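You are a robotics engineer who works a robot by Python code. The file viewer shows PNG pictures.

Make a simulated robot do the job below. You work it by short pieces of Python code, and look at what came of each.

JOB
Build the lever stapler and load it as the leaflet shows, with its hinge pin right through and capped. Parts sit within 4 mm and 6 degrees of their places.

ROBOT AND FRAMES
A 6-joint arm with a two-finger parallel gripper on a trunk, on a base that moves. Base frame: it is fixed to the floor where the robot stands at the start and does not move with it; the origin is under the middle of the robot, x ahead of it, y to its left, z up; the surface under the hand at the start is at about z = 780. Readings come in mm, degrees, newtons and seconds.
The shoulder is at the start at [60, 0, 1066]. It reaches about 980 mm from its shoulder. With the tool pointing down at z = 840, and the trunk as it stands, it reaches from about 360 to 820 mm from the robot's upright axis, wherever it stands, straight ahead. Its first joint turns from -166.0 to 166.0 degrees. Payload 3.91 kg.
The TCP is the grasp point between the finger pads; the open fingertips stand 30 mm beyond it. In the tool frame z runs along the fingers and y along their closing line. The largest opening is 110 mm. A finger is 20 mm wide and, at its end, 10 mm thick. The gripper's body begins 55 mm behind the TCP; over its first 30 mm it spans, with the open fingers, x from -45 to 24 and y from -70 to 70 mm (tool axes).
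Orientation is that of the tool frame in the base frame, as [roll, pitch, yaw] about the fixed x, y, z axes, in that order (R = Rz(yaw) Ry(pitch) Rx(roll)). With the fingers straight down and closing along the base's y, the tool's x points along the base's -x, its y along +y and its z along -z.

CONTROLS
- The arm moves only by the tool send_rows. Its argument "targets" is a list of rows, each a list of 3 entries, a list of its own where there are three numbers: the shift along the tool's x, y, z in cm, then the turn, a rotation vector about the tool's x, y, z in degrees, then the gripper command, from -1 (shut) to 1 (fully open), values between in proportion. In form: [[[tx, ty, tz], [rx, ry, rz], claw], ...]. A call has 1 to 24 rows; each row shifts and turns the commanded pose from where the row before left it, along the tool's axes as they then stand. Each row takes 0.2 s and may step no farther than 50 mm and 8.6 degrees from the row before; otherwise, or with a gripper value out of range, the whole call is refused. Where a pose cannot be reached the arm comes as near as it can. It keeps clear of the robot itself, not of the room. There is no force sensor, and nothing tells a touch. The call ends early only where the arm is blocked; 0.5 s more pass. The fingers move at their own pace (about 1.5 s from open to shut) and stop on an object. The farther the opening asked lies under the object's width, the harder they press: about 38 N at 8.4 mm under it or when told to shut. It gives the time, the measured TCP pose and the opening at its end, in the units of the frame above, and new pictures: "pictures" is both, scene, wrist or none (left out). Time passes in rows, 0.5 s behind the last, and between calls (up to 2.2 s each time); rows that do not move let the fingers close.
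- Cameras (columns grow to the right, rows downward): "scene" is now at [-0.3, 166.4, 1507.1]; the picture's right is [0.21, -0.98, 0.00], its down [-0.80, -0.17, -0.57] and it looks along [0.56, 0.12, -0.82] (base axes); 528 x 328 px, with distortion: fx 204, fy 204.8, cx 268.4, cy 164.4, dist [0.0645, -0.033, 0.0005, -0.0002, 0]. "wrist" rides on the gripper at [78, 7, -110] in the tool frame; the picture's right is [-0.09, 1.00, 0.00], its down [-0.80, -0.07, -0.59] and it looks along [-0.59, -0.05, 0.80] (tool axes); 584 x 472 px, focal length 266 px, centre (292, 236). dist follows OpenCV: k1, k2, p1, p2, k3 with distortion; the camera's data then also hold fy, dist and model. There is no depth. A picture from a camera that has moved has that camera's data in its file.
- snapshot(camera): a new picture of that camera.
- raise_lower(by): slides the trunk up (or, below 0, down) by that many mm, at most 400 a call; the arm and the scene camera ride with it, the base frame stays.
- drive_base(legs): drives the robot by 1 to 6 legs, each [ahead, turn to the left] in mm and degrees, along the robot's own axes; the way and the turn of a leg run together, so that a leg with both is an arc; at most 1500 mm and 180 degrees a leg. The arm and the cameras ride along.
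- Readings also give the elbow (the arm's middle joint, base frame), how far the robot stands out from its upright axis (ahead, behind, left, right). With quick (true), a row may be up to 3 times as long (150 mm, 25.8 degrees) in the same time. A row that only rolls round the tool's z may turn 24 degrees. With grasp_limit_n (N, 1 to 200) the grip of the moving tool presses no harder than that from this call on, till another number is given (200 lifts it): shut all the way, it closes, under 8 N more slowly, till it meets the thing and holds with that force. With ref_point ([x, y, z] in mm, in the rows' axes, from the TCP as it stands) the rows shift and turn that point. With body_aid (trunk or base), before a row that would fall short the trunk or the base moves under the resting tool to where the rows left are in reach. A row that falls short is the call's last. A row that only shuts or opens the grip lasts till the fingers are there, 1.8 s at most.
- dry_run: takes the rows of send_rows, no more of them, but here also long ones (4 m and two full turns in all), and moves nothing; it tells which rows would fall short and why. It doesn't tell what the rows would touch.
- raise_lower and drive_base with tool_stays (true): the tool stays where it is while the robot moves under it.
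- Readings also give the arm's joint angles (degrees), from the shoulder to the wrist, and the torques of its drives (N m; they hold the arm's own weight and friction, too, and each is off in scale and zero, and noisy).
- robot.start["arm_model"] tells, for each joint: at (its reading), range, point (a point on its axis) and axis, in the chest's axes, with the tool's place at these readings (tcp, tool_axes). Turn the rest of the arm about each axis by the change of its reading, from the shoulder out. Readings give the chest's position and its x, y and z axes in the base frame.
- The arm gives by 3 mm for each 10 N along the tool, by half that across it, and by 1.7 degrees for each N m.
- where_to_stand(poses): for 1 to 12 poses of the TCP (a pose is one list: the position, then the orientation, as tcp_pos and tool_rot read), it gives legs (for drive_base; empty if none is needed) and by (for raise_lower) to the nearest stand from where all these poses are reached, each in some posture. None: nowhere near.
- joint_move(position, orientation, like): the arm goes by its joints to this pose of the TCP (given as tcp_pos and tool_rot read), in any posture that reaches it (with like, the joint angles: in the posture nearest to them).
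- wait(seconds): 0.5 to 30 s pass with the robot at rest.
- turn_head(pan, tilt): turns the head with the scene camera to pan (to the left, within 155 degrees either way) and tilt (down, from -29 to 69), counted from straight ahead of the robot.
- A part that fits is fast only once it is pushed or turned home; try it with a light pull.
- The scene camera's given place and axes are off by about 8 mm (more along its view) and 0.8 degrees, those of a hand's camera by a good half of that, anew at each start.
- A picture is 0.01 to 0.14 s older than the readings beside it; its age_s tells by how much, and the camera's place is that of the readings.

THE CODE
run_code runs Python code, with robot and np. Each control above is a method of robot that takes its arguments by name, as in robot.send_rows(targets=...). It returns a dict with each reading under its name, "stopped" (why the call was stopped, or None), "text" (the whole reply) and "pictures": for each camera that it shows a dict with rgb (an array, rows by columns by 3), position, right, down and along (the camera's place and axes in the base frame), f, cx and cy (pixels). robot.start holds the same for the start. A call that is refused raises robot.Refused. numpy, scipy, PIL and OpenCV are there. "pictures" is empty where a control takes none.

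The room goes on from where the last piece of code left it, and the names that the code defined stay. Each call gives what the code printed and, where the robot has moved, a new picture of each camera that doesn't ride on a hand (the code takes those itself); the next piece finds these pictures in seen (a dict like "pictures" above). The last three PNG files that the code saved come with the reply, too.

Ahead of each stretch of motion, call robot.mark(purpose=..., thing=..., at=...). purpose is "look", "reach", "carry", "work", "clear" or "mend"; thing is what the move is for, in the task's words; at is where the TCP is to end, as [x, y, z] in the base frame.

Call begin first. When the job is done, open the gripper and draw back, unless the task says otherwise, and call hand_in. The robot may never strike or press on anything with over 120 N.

Request:
begin()

```text
The code runs in /workdir/runs/start0.
t: 0.0
tcp_pos: [498.3, -26.1, 1059.9]
tool_rot: [179.9, 0.0, 179.9]
gripper_width: 110.0
joint angles: [3.5, 11.5, 0.0, 114.2, 0.0, 54.3, -3.5]
joint torques: [0.87, -13.61, 0.3, -8.01, -0.2, -0.03, 0.0]
elbow: [178.3, -9.6, 1448.9]
trunk travel left (down, up): [-491.0, 119.0]
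robot x, y, heading: [-3.2, -0.2, 0.0]
stands out: [545.0, 260.0, 263.0, 263.0]
chest position: [1.3, -0.2, 1065.4]
chest axes: [[1.0, 0.0, -0.0001], [0.0, 1.0, 0.0], [0.0001, 0.0, 1.0]]
head pan, tilt: [12.2, 55.3]
at 0 s; pictures: scene
```

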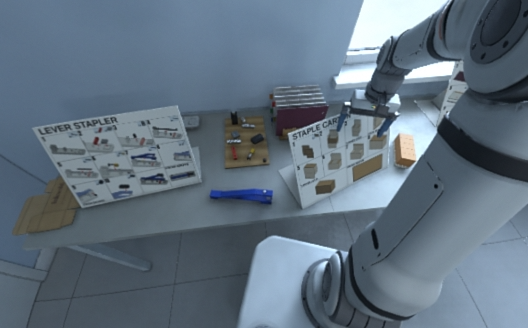

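```python
from PIL import Image
import cv2, os
print(robot.start.keys())
print(robot.start['arm_model'])
s=robot.snapshot(camera='scene'); w=robot.snapshot(camera='wrist')
ps=s['pictures']['scene']; pw=w['pictures']['wrist']
print({k:v for k,v in ps.items() if k!='rgb'})
print({k:v for k,v in pw.items() if k!='rgb'})
def up(rgb,name,box=None,k=3):
    im=Image.fromarray(rgb)
    if box: im=im.crop(box)
    im=im.resize((int(im.width*k),int(im.height*k)),Image.LANCZOS); im.save(name)
up(ps['rgb'],'a.png',(20,90,300,230),6)
up(pw['rgb'],'b.png',None,2)
up(ps['rgb'],'c.png',None,3)
```

```text
dict_keys(['stopped', 'text', 't', 'tcp_pos', 'tool_rot', 'gripper_width', 'joint angles', 'joint torques', 'elbow', 'trunk travel left (down, up)', 'robot x, y, heading', 'stands out', 'chest position', 'chest axes', 'head pan, tilt', 'pictures', 'arm_model'])
{'at': [3.53, 11.48, 0.0, 114.24, 0.0, 54.28, -3.53], 'range': [[-164.0, 164.0], [-84.0, 118.0], [0.0, 0.0], [2.0, 147.0], [-164.0, 164.0], [-115.0, 115.0], [-172.0, 172.0]], 'point': [[59.9, 0.0, -159.8], [59.9, 0.0, 0.2], [83.7, -1.5, 117.8], [176.3, -7.2, 384.6], [294.3, -14.5, 346.2], [498.2, -27.1, 199.3], [498.2, -27.1, 129.3]], 'axis': [[0.0001, 0.0, -1.0], [0.0616, 0.9981, 0.0], [0.0, 0.0, 0.0], [0.0616, 0.9981, 0.0], [0.8104, -0.05, -0.5838], [0.0615, 0.9981, 0.0], [0.0001, 0.0, -1.0]], 'slides': [False, False, False, False, False, False, False], 'tcp': [498.2, -27.1, -5.7], 'tool_axes': [[-1.0, 0.0, -0.0001], [0.0, 1.0, 0.0], [0.0001, 0.0, -1.0]]}
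{'position': array([-3.0000e-01,  1.6640e+02,  1.5071e+03]), 'right': array([ 0.2109, -0.9775,  0.    ]), 'down': array([-0.8038, -0.1734, -0.569 ]), 'along': array([ 0.5562,  0.12  , -0.8223]), 'f': 204.0, 'cx': 268.4, 'cy': 164.4, 'fy': 204.8, 'dist': array([ 0.0645, -0.033 ,  0.0005, -0.0002,  0.    ]), 'model': 'radial', 'age_s': 0.037}
{'position': array([ 420.1,  -19.3, 1170.1]), 'right': array([8.740e-02, 9.962e-01, 2.000e-04]), 'down': array([ 0.8017, -0.0705,  0.5937]), 'along': array([ 0.5914, -0.0517, -0.8047]), 'f': 265.5, 'cx': 292.0, 'cy': 236.0, 'age_s': 0.044}
at 0 s; pictures: a.png, b.png, c.png
```

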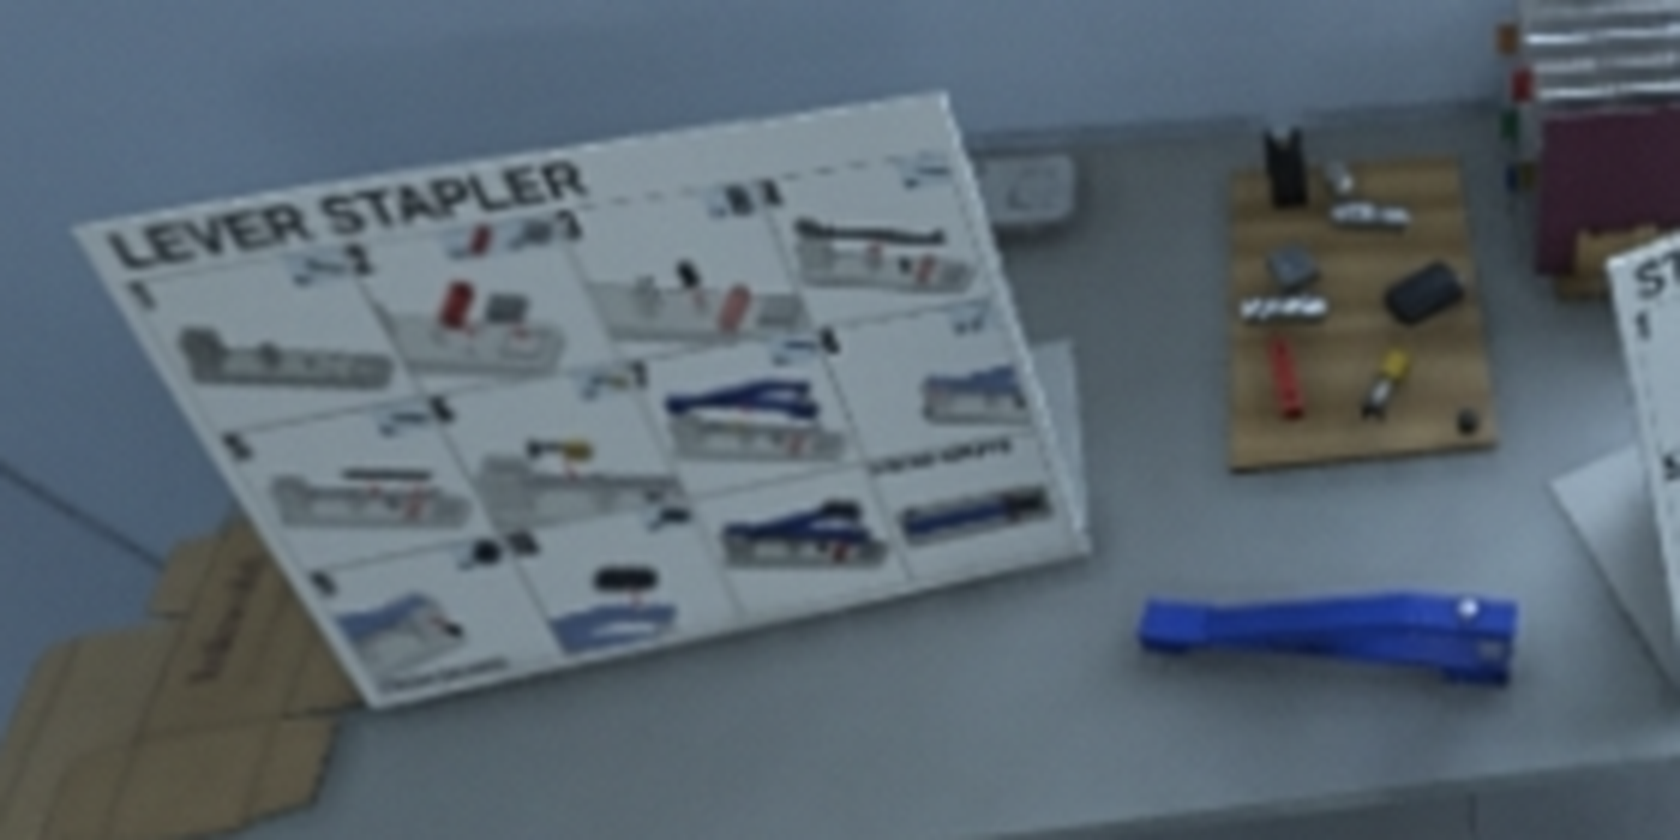

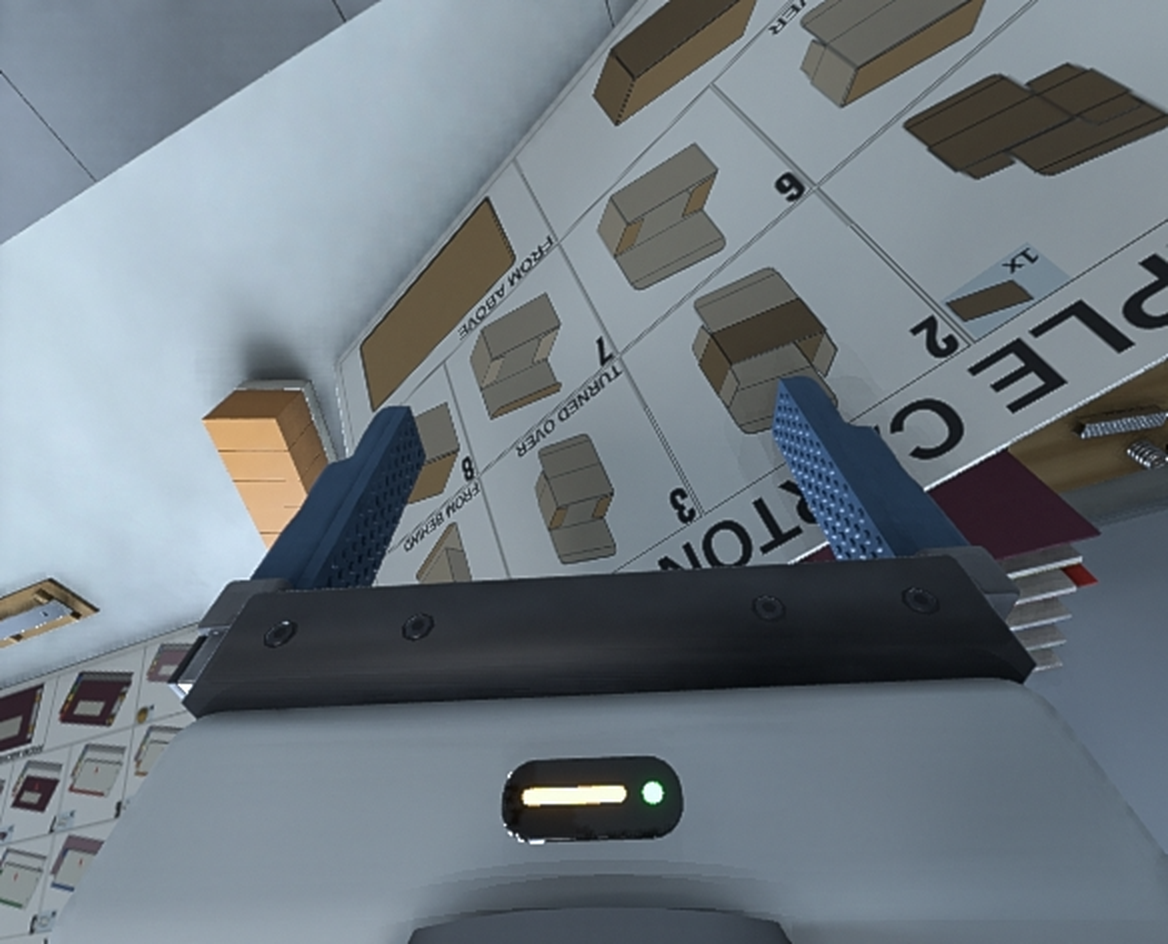

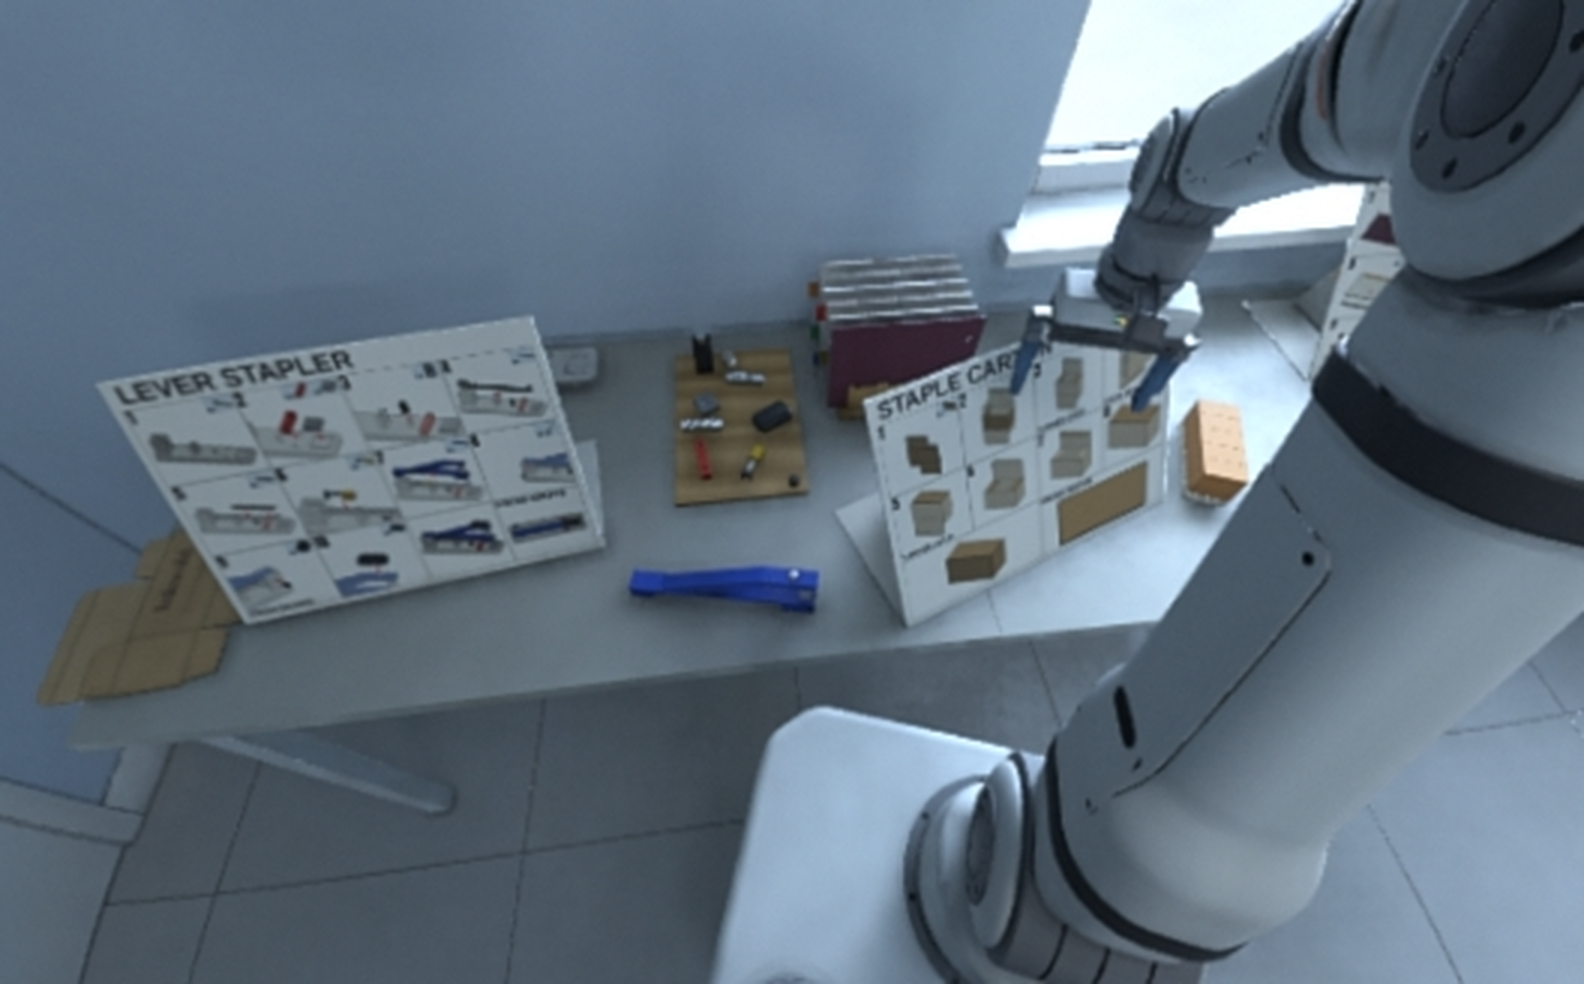

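```python
from scipy.spatial.transform import Rotation as Rot
np.set_printoptions(precision=1,suppress=True,linewidth=160)
def ray(p,u,v):
    f=p['f']; fy=p.get('fy',f)
    if 'dist' in p and p['dist'] is not None:
        K=np.array([[f,0,p['cx']],[0,fy,p['cy']],[0,0,1.]])
        x,y=cv2.undistortPoints(np.array([[[u,v]]],float),K,np.array(p['dist'],float))[0,0]
    else:
        x,y=(u-p['cx'])/f,(v-p['cy'])/fy
    d=np.array(p['along'])+x*np.array(p['right'])+y*np.array(p['down'])
    return np.array(p['position'],float),d/np.linalg.norm(d)
def onz(p,u,v,z):
    o,d=ray(p,u,v); return o+d*(z-o[2])/d[2]
def proj(p,P):
    P=np.atleast_2d(np.array(P,float))-p['position']
    c=np.stack([P@p['right'],P@p['down'],P@p['along']],1)
    f=p['f']; fy=p.get('fy',f)
    K=np.array([[f,0,p['cx']],[0,fy,p['cy']],[0,0,1.]])
    d=np.array(p['dist'],float) if 'dist' in p else np.zeros(5)
    return cv2.projectPoints(c,np.zeros(3),np.zeros(3),K,d)[0][:,0]
def tri(obs):
    A=np.zeros((3,3));b=np.zeros(3)
    for p,u,v in obs:
        o,d=ray(p,u,v);M=np.eye(3)-np.outer(d,d);A+=M;b+=M@o
    X=np.linalg.solve(A,b)
    return X,[proj(p,X)[0]-[u,v] for p,u,v in obs]
ps0=ps;pw0=pw
for n,(u,v) in dict(leafBL=(82,207),leafBR=(201,182),boardNL=(225,168),boardNR=(269,164),boardFL=(225,118),boardFR=(264,116),leverL=(210,195),leverR=(272,198),grey=(192,123),c2BL=(302,208),c2BR=(389,167),tableNL=(23,249),tableN=(380,207),tableF=(230,111),standback=(279,170),standback1=(198,147),binder=(277,135),orange=(405,166)).items():
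    print(n,onz(ps,u,v,780))
for z in (950,1000,1030): print(z,onz(ps,33,128,z),onz(ps,177,106,z),onz(ps,288,133,z))
```

```text
leafBL [160.8 904.5 780. ]
leafBR [349.1 522.  780. ]
boardNL [434.2 449.7 780. ]
boardNR [494.1 270.4 780. ]
boardFL [725.3 549.6 780. ]
boardFR [782.6 358.5 780. ]
leverL [302.  464.9 780. ]
leverR [339.9 225.5 780. ]
grey [655.5 697.  780. ]
c2BL [324. 107. 780.]
c2BR [ 586.1 -228.1  780. ]
tableNL [-11.7 996.3 780. ]
tableN [ 391.3 -175.2  780. ]
tableF [781.  541.2 780. ]
standback [472.8 222.4 780. ]
standback1 [517.9 607.2 780. ]
binder [667.5 268.2 780. ]
orange [ 605.4 -293.   780. ]
950 [ 353.1 1126.   950. ] [579.2 671.1 950. ] [529.7 206.4 950. ]
1000 [ 321.4 1039.9 1000. ] [ 527.2  625.8 1000. ] [ 482.1  202.8 1000. ]
1030 [ 302.4  988.2 1030. ] [ 496.   598.7 1030. ] [ 453.6  200.7 1030. ]
at 0 s; pictures: none, as the robot has not moved
```

```python
import pickle, time
from scipy.spatial.transform import Slerp
def RR(rpy): return Rot.from_euler('xyz',rpy,degrees=True)
def down(yaw=0,tilt=0,side=0):
    # yaw: heading of the camera's view; tilt>0: fingers point forward (away from camera side)
    return Rot.from_euler('z',yaw,degrees=True)*Rot.from_euler('x',side,degrees=True)*Rot.from_euler('y',-tilt,degrees=True)*RR([180,0,180])
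class S: pass
S.p=np.array(robot.start['tcp_pos'],float); S.R=RR(robot.start['tool_rot']); S.g=1.0; S.last=robot.start
def G(w): return float(np.clip(w/55-1,-1,1))
def mkrows(wps,v=45,w=8.0,p=None,R=None,g=None):
    p=S.p.copy() if p is None else np.array(p,float); R=S.R if R is None else R; g=S.g if g is None else g
    rows=[]
    for wp in wps:
        P=np.array(wp[0],float) if wp[0] is not None else p; Q=wp[1] if len(wp)>1 and wp[1] is not None else R
        gg=G(wp[2]) if len(wp)>2 and wp[2] is not None else g
        vv=wp[3] if len(wp)>3 else v
        rv=(R.inv()*Q).as_rotvec()
        n=max(1,int(np.ceil(np.linalg.norm(P-p)/vv-1e-6)),int(np.ceil(np.degrees(np.linalg.norm(rv))/w-1e-6)))
        p0,R0,g0=p.copy(),R,g
        for i in range(1,n+1):
            pn=p0+(P-p0)*i/n; Rn=R0*Rot.from_rotvec(rv*i/n); g=g0+(gg-g0)*i/n
            rows.append([[float(x) for x in R.inv().apply(pn-p)/10],[float(x) for x in np.degrees((R.inv()*Rn).as_rotvec())],float(g)])
            p,R=pn,Rn
    return rows,p,R,g
def show(r):
    print('t',r['t'],'tcp',np.array(r['tcp_pos']),'rot',r['tool_rot'],'w',r['gripper_width'],'stopped',r['stopped'])
    e=np.array(r['tcp_pos'])-S.p; er=np.degrees((RR(r['tool_rot'])*S.R.inv()).as_rotvec())
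    print('   err',e,er,'q',r['joint angles'],'tq',r['joint torques'])
pics={}
def go(wps,v=45,w=8.0,pic=None,**kw):
    rows,p,R,g=mkrows(wps,v,w)
    for i in range(0,len(rows),24):
        r=robot.send_rows(targets=rows[i:i+24],**kw); S.last=r
        if r['stopped']:
            print('STOPPED',r['text']); S.p=np.array(r['tcp_pos'],float); S.R=RR(r['tool_rot']); S.g=g; show(r); return r
    S.p,S.R,S.g=p,R,g
    show(r)
    if pic: snap(pic)
    return r
def dry(wps,v=45,w=8.0):
    rows,p,R,g=mkrows(wps,1000,90)
    print(robot.dry_run(targets=rows)['text'])
def snap(name,cam='wrist',n=1):
    acc=[]
    for i in range(n):
        r=robot.snapshot(camera=cam); p=r['pictures'][cam]; acc.append(p['rgb'].astype(float))
    p=dict(p); p['rgb']=np.clip(np.mean(acc,0)+.5,0,255).astype(np.uint8)
    p['tcp']=np.array(r.get('tcp_pos',S.last['tcp_pos'])); p['rot']=r.get('tool_rot',S.last['tool_rot']); p['w']=r.get('gripper_width')
    pics[name]=p; return p
def view(name,out='a.png',box=None,k=2,flip=True,gamma=1.0,grid=0,marks=None):
    # box in raw pixel coords (u0,v0,u1,v1); ticks are raw pixel coords
    p=pics[name] if isinstance(name,str) else name
    im=p['rgb']; H,W=im.shape[:2]
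    u0,v0,u1,v1=[int(round(x)) for x in (box or (0,0,W,H))]
    u0=max(u0,0);v0=max(v0,0);u1=min(u1,W);v1=min(v1,H)
    c=im[v0:v1,u0:u1]
    c=cv2.resize(c,None,fx=k,fy=k,interpolation=cv2.INTER_CUBIC)
    if gamma!=1: c=(255*(c/255.)**gamma).astype(np.uint8)
    if flip: c=c[::-1,::-1]
    c=np.ascontiguousarray(c); h,w_=c.shape[:2]
    def T(u,v):
        x,y=(u-u0+.5)*k-.5,(v-v0+.5)*k-.5
        return (int(round(w_-1-x)),int(round(h-1-y))) if flip else (int(round(x)),int(round(y)))
    if grid:
        for u in range((u0//grid+1)*grid,u1,grid):
            x=T(u,v0)[0]; cv2.line(c,(x,0),(x,10),(255,255,0),1); cv2.line(c,(x,h-10),(x,h),(255,255,0),1); cv2.putText(c,str(u),(x-14,24),0,.45,(255,255,0),1,cv2.LINE_AA)
        for v in range((v0//grid+1)*grid,v1,grid):
            y=T(u0,v)[1]; cv2.line(c,(0,y),(10,y),(255,255,0),1); cv2.line(c,(w_-10,y),(w_,y),(255,255,0),1); cv2.putText(c,str(v),(12,y+4),0,.45,(255,255,0),1,cv2.LINE_AA)
    for m in (marks or []):
        P=np.atleast_2d(m[0]); col=m[1] if len(m)>1 else (0,255,0)
        uv=proj(p,P) if P.shape[1]==3 else P
        pts=[T(*q) for q in uv]
        if len(m)>2 and m[2]=='l':
            for a,b in zip(pts,pts[1:]): cv2.line(c,a,b,col,1,cv2.LINE_AA)
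        else:
            for a in pts: cv2.drawMarker(c,a,col,cv2.MARKER_CROSS,9,1)
    Image.fromarray(c).save(out)
    S.V=getattr(S,'V',{}); S.V[out]=(p,u0,v0,k,flip,w_,h)
def px(out,x,y):
    p,u0,v0,k,flip,w_,h=S.V[out]
    if flip: x,y=w_-1-x,h-1-y
    return p,(x+.5)/k-.5+u0,(y+.5)/k-.5+v0
wps=[([500,40,1125],down(5)),([505,260,1130],down(25)),([520,370,1060],down(32))]
dry(wps)
robot.mark(purpose='look',thing='stapler parts and leaflet',at=[520,370,1060])
go(wps)
snap('o1',n=3); view('o1','a.png',(0,0,584,330),3)
snap('s1','scene',n=3); view('s1','b.png',None,3,flip=False)
```

```text
every row is in reach
t 2.7 tcp [ 518.2  369.8 1057. ] rot [-179.7, -0.3, -147.9] w 110.0 stopped None
   err [-1.8 -0.2 -3. ] [-0.4  0.1  0.1] q [-39.0, 31.3, 0.0, 84.2, -0.2, 64.8, 7.0] tq [1.01, -21.2, 0.46, -8.57, -0.13, -0.07, -0.03]
at 3 s; pictures: scene, a.png, b.png
```

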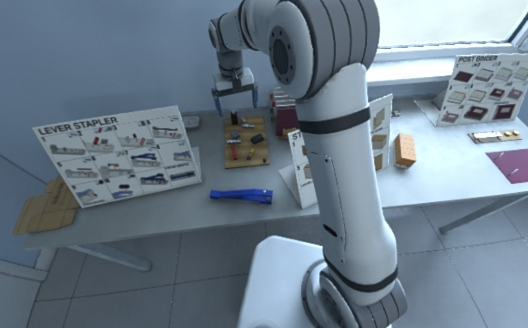

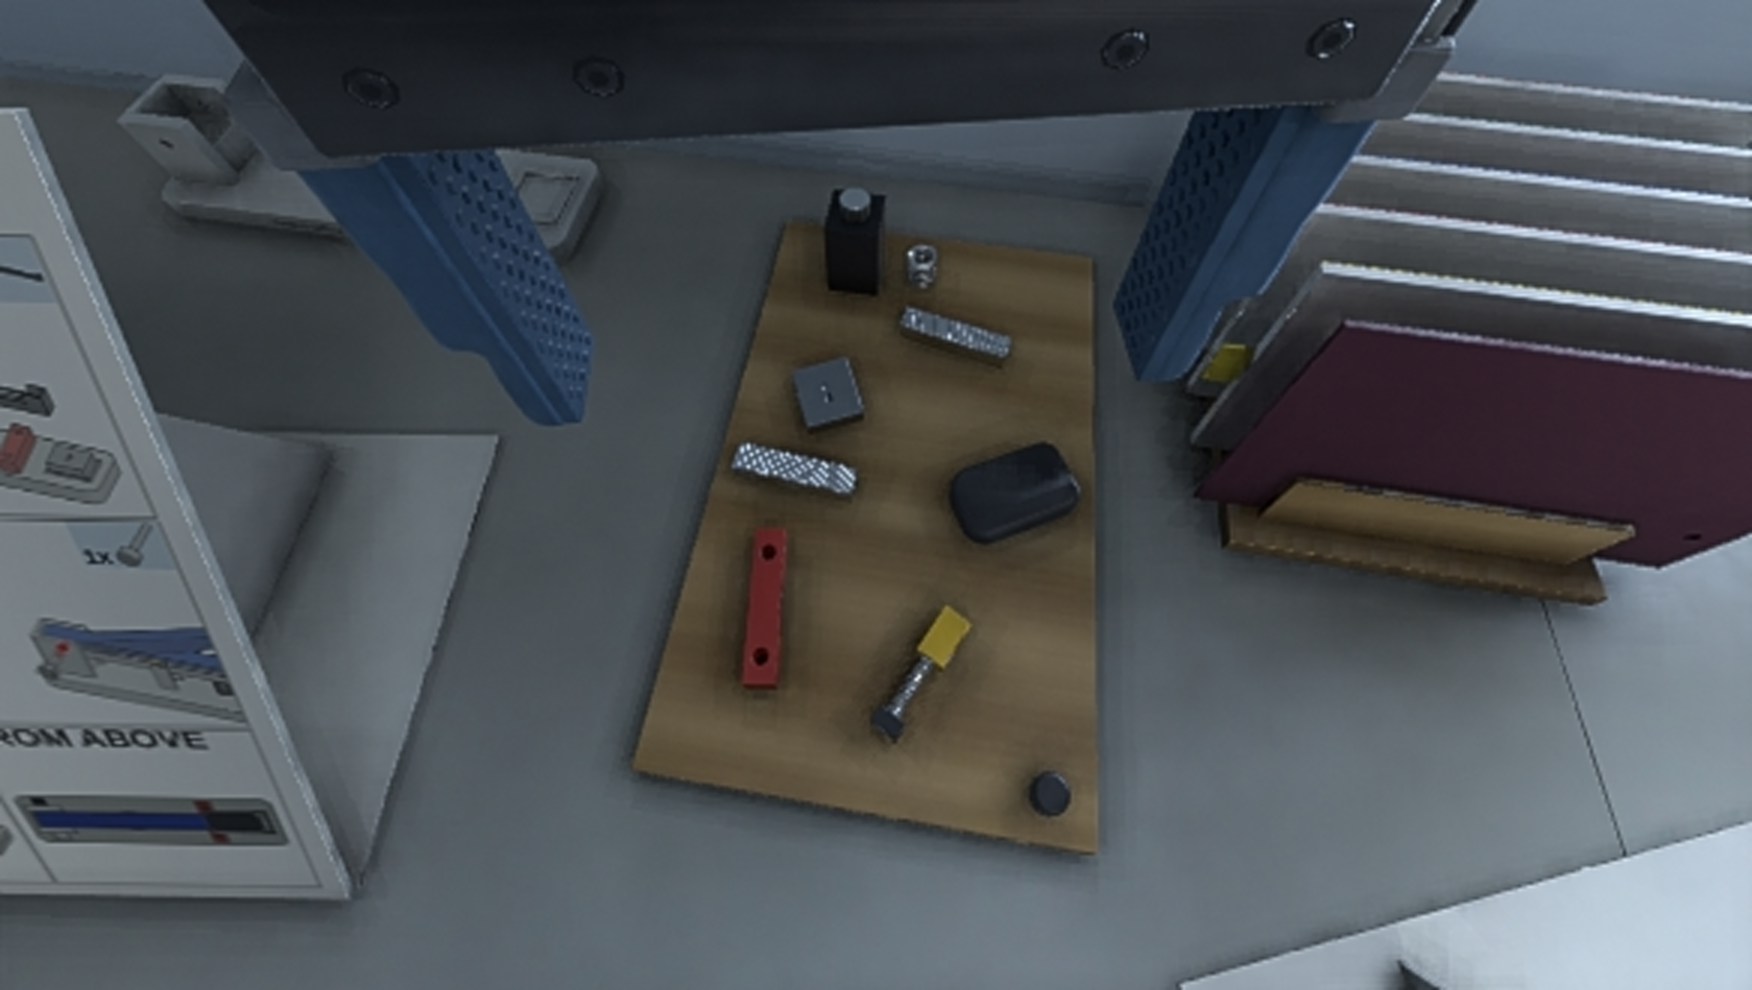

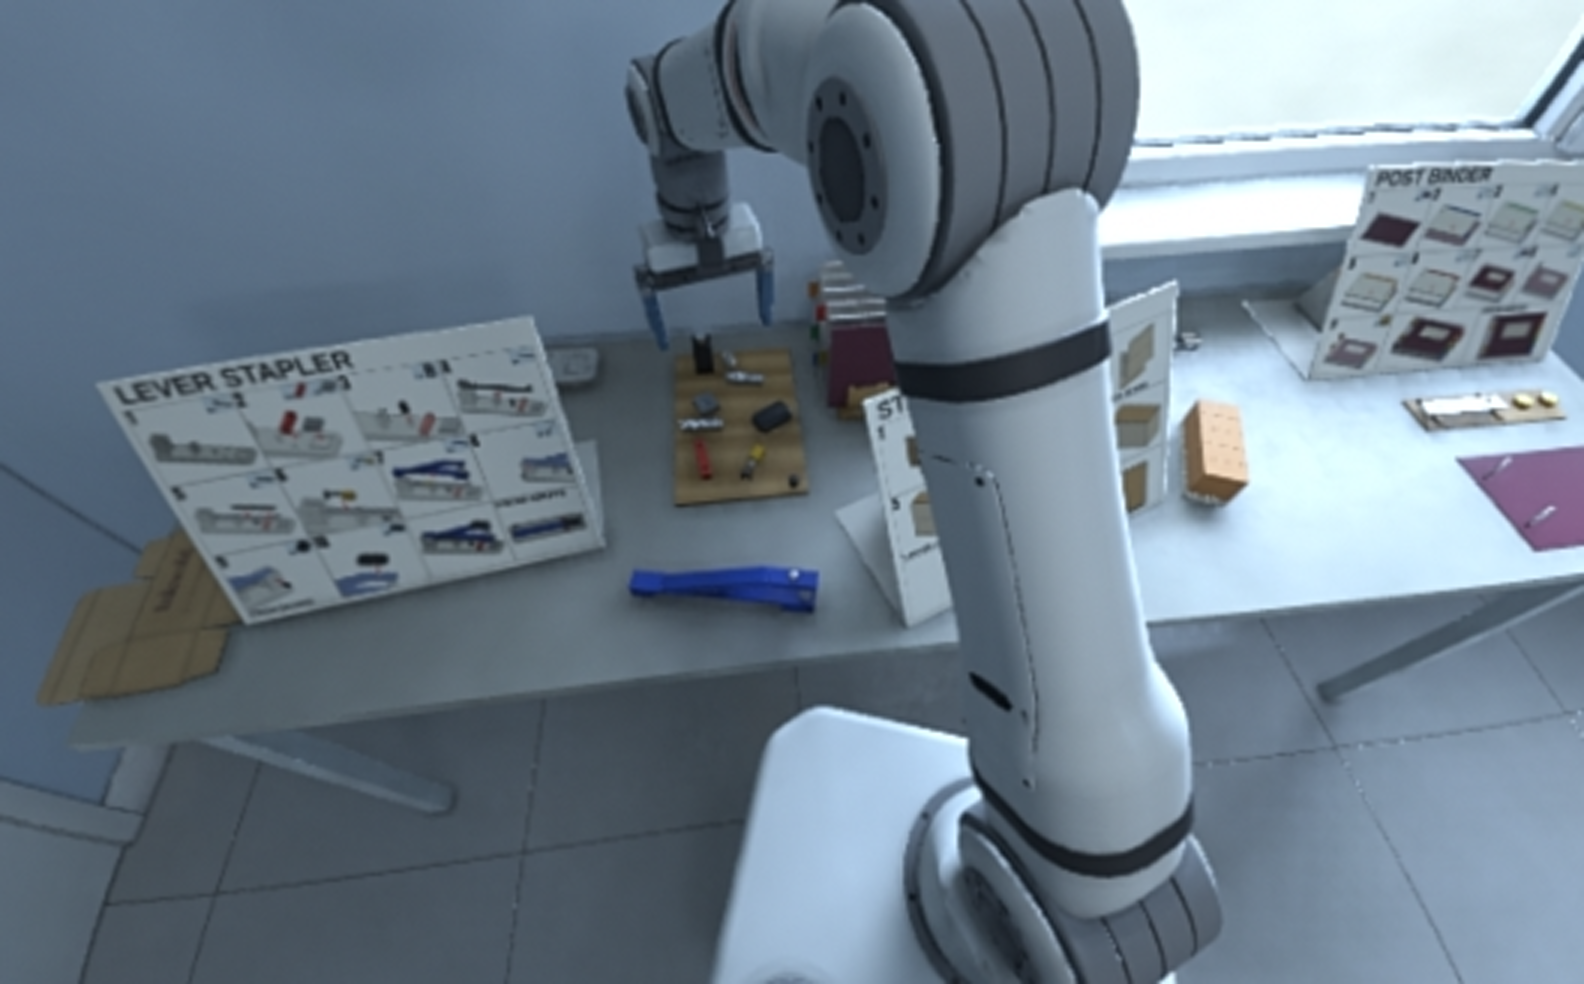

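```python
p=pics['o1']
print('BR',onz(*px('a.png',350,897),780), 'TR',tri([px('a.png',22,109),(ps0,177.3,105.5)]), 'BR2',tri([px('a.png',350,897),(ps0,201.3,182.3)]))
for n,xy,uv in [('bNL',(633,768),(224.6,167.8)),('bNR',(1098,853),(269,163.5)),('bFR',(1092,258),(263.3,116))]:
    print(n,tri([px('a.png',*xy),(ps0,*uv)]))
CAMO=np.array([78,7,-110.])
LB=np.array([255,713,780.]); Lx=np.array([0.44,-0.898,0]); Lf=np.array([0.898,0.44,0]); Lu=Lf*0.5+np.array([0,0,.866]); Ln=np.cross(Lx,Lu)
print(Ln)
R=down(26+5,24)
def campose(C,R): return C-R.apply(CAMO)
A=campose(LB+Lu*300+Ln*205,R); B=campose(LB+Lu*195+Ln*205,R)
print(A,B,R.apply([-0.59,-0.05,0.80]),R.apply([-0.09,1,0]))
for T in (A,B):
    for tip in ([0,65,30],[0,-65,30],[-10,65,30],[-10,-65,30],[-45,70,-55],[-45,-70,-55],[-45,100,-90]):
        print(round((T+R.apply(tip)-LB)@Ln),end=' ')
    print()
dry([([400,490,1100],down(31,12)),(A,R),(B,R)])
```

```text
BR [348.8 508.5 780. ] TR (array([ 488.3,  590. , 1036.2]), [array([1.7, 4.1]), array([0.4, 0.9])]) BR2 (array([347.7, 514.7, 779.1]), [array([4.2, 2.1]), array([1.3, 0.4])])
bNL (array([431.4, 442.6, 786.2]), [array([4.9, 1.7]), array([1.5, 0.2])])
bNR (array([487.9, 264.5, 797.6]), [array([ 4.4, -0.4]), array([ 1.1, -0.5])])
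bFR (array([744. , 350.8, 817.7]), [array([ 1.3, -0.8]), array([ 0.4, -0.4])])
[-0.8 -0.4  0.5]
[ 333.3  754.6 1073.5] [286.2 731.5 982.6] [ 0.8  0.4 -0.5] [-0.4  0.9  0. ]
51 41 45 35 93 83 124 
51 41 45 35 93 83 124 
every row is in reach
at 3 s; pictures: scene
```

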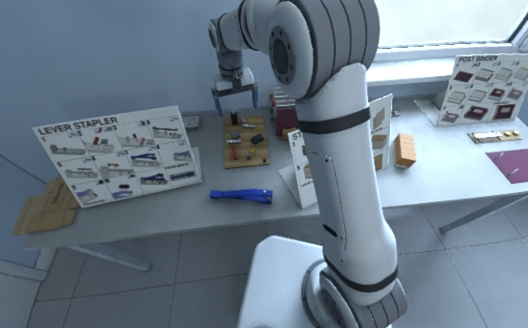

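```python
RL=R
robot.mark(purpose='look',thing='leaflet',at=[float(x) for x in A])
go([([400,480,1095],down(31,12)),([335,630,1085],down(31,22)),(A,RL)])
snap('L1',n=6); view('L1','a.png',(0,0,584,310),3,gamma=0.8)
```

```text
t 5.4 tcp [ 330.3  753.9 1065.9] rot [-179.8, 23.5, -149.0] w 110.0 stopped None
   err [-3.  -0.7 -7.6] [-0.4  0.3 -0.1] q [-74.3, 61.5, 0.0, 29.7, -16.9, 72.1, 46.2] tq [0.94, -28.82, 0.5, -9.32, -0.57, -0.36, 0.05]
at 5 s; pictures: scene, a.png
```

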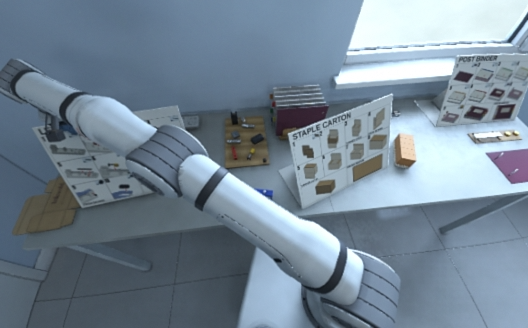

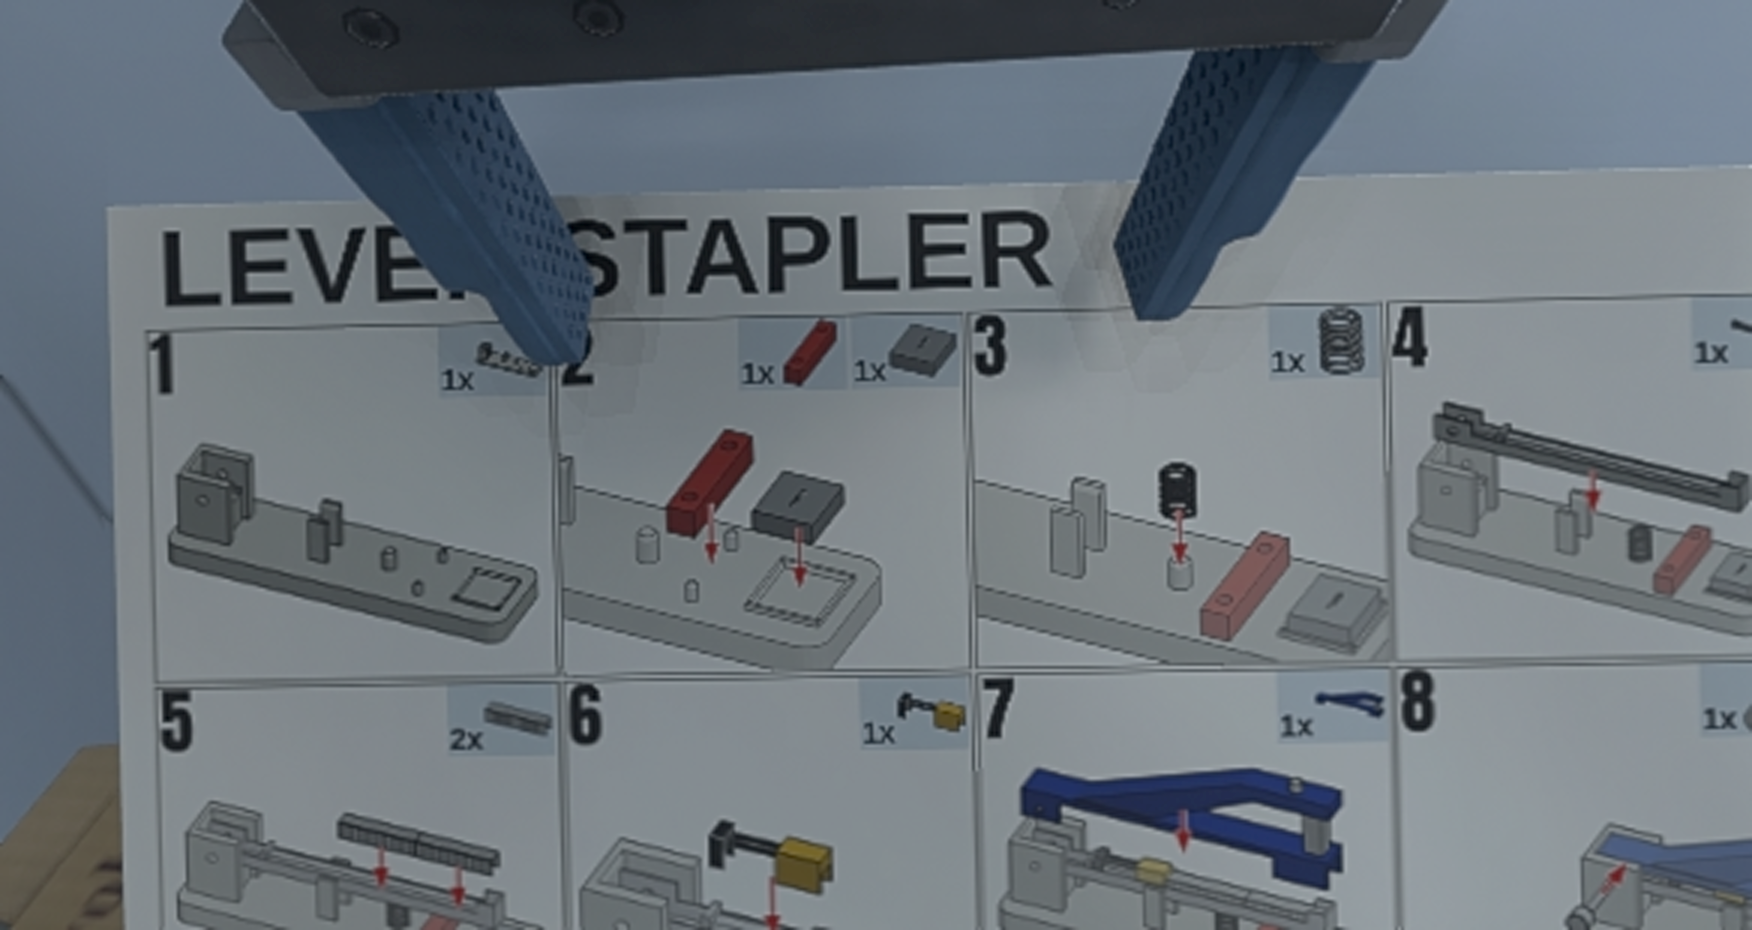

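```python
B=campose(LB+Lu*190+Ln*205+Lx*22,RL)
robot.mark(purpose='look',thing='leaflet',at=[float(x) for x in B])
go([(B,RL)])
snap('L2',n=8); view('L2','a.png',(0,0,584,310),3,gamma=0.8)
view('L1','b.png',(260,75,545,215),6,gamma=0.75)
view('L1','c.png',(0,75,285,215),6,gamma=0.75)
```

```text
t 6.5 tcp [289.9 712.1 973.8] rot [-179.9, 23.9, -149.0] w 110.0 stopped None
   err [-3.7  1.4 -4.5] [-0.1  0.  -0. ] q [-76.8, 51.5, 0.0, 63.8, -22.5, 49.8, 58.1] tq [0.74, -27.4, 0.36, -9.16, -0.47, -0.27, -0.03]
at 6 s; pictures: scene, a.png, b.png, c.png
```

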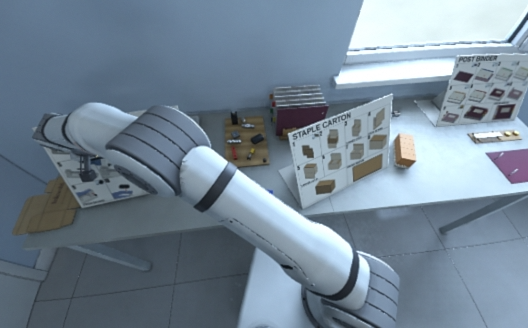

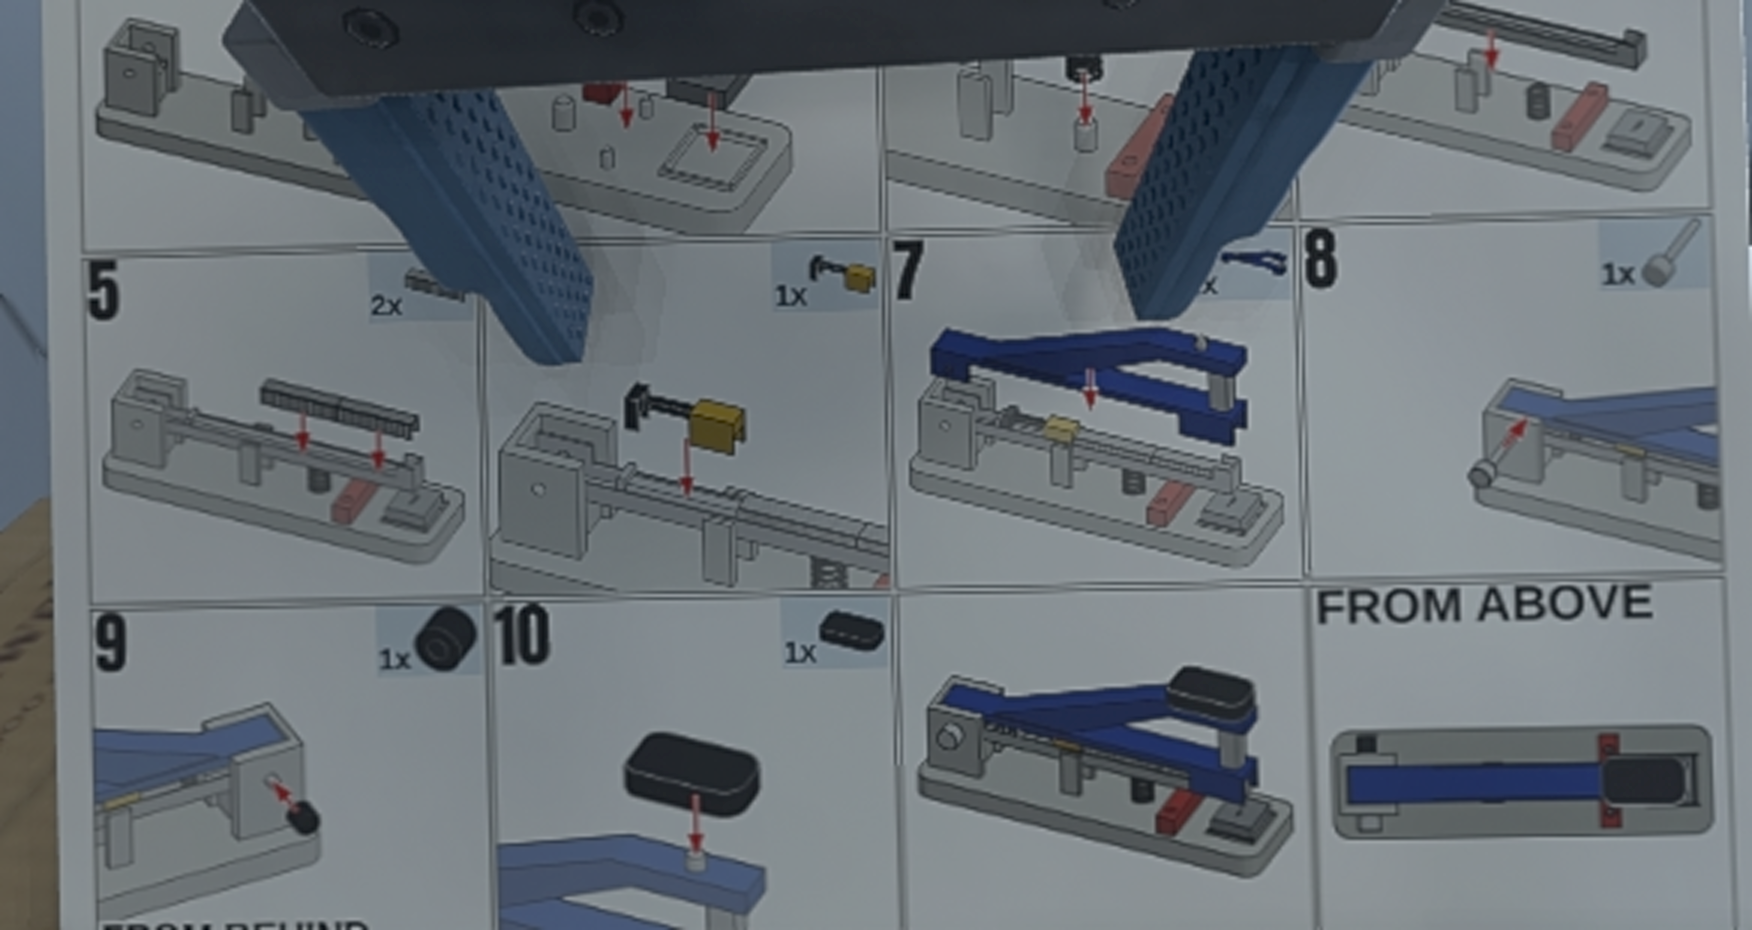

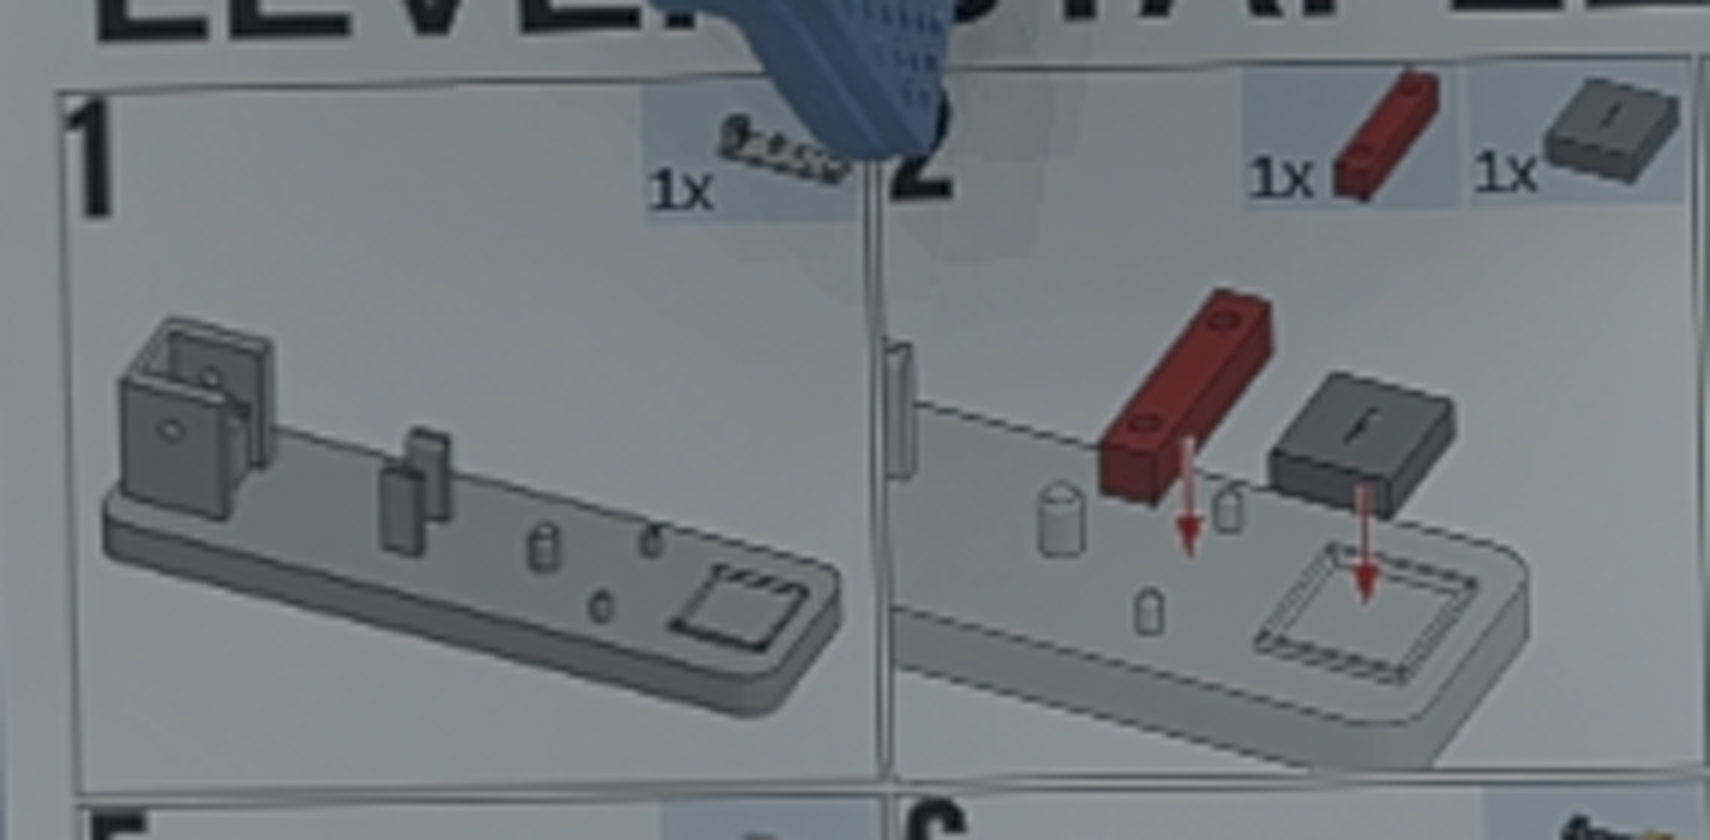

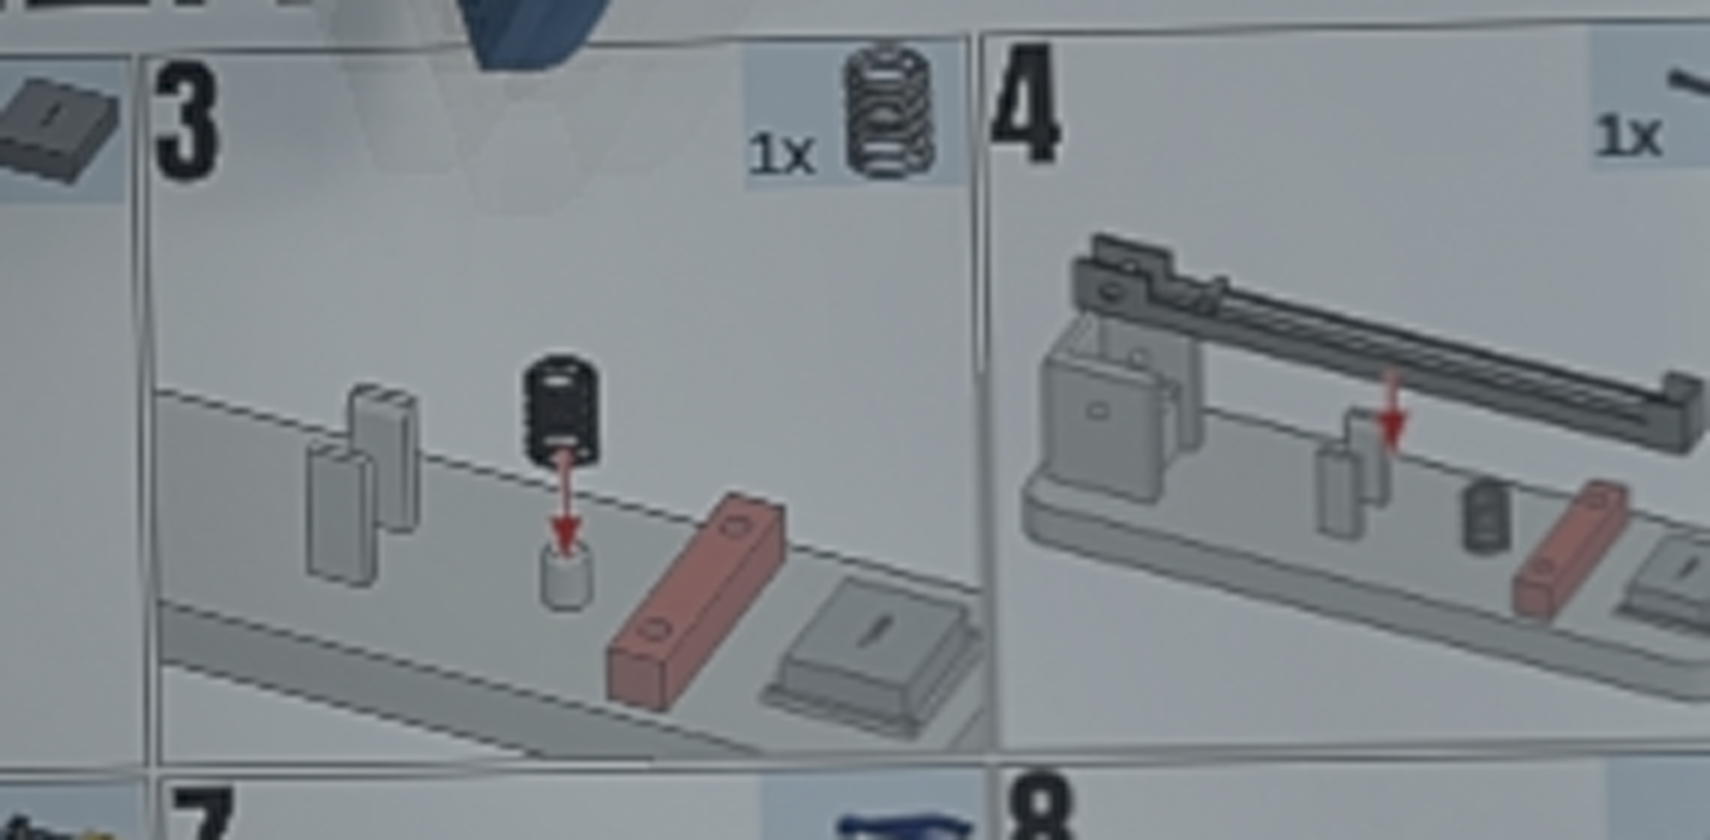

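```python
def enh(out,lo=15,hi=165):
    a=np.array(Image.open(out)).astype(float); a=np.clip((a-lo)/(hi-lo),0,1)*255; Image.fromarray(a.astype(np.uint8)).save(out)
view('L2','a.png',(280,105,560,230),6,gamma=0.8); enh('a.png')
view('L2','b.png',(5,105,290,240),6,gamma=0.8); enh('b.png')
view('L2','c.png',(5,0,290,120),6,gamma=0.8); enh('c.png')
```

```text
at 6 s; pictures: a.png, b.png, c.png
```

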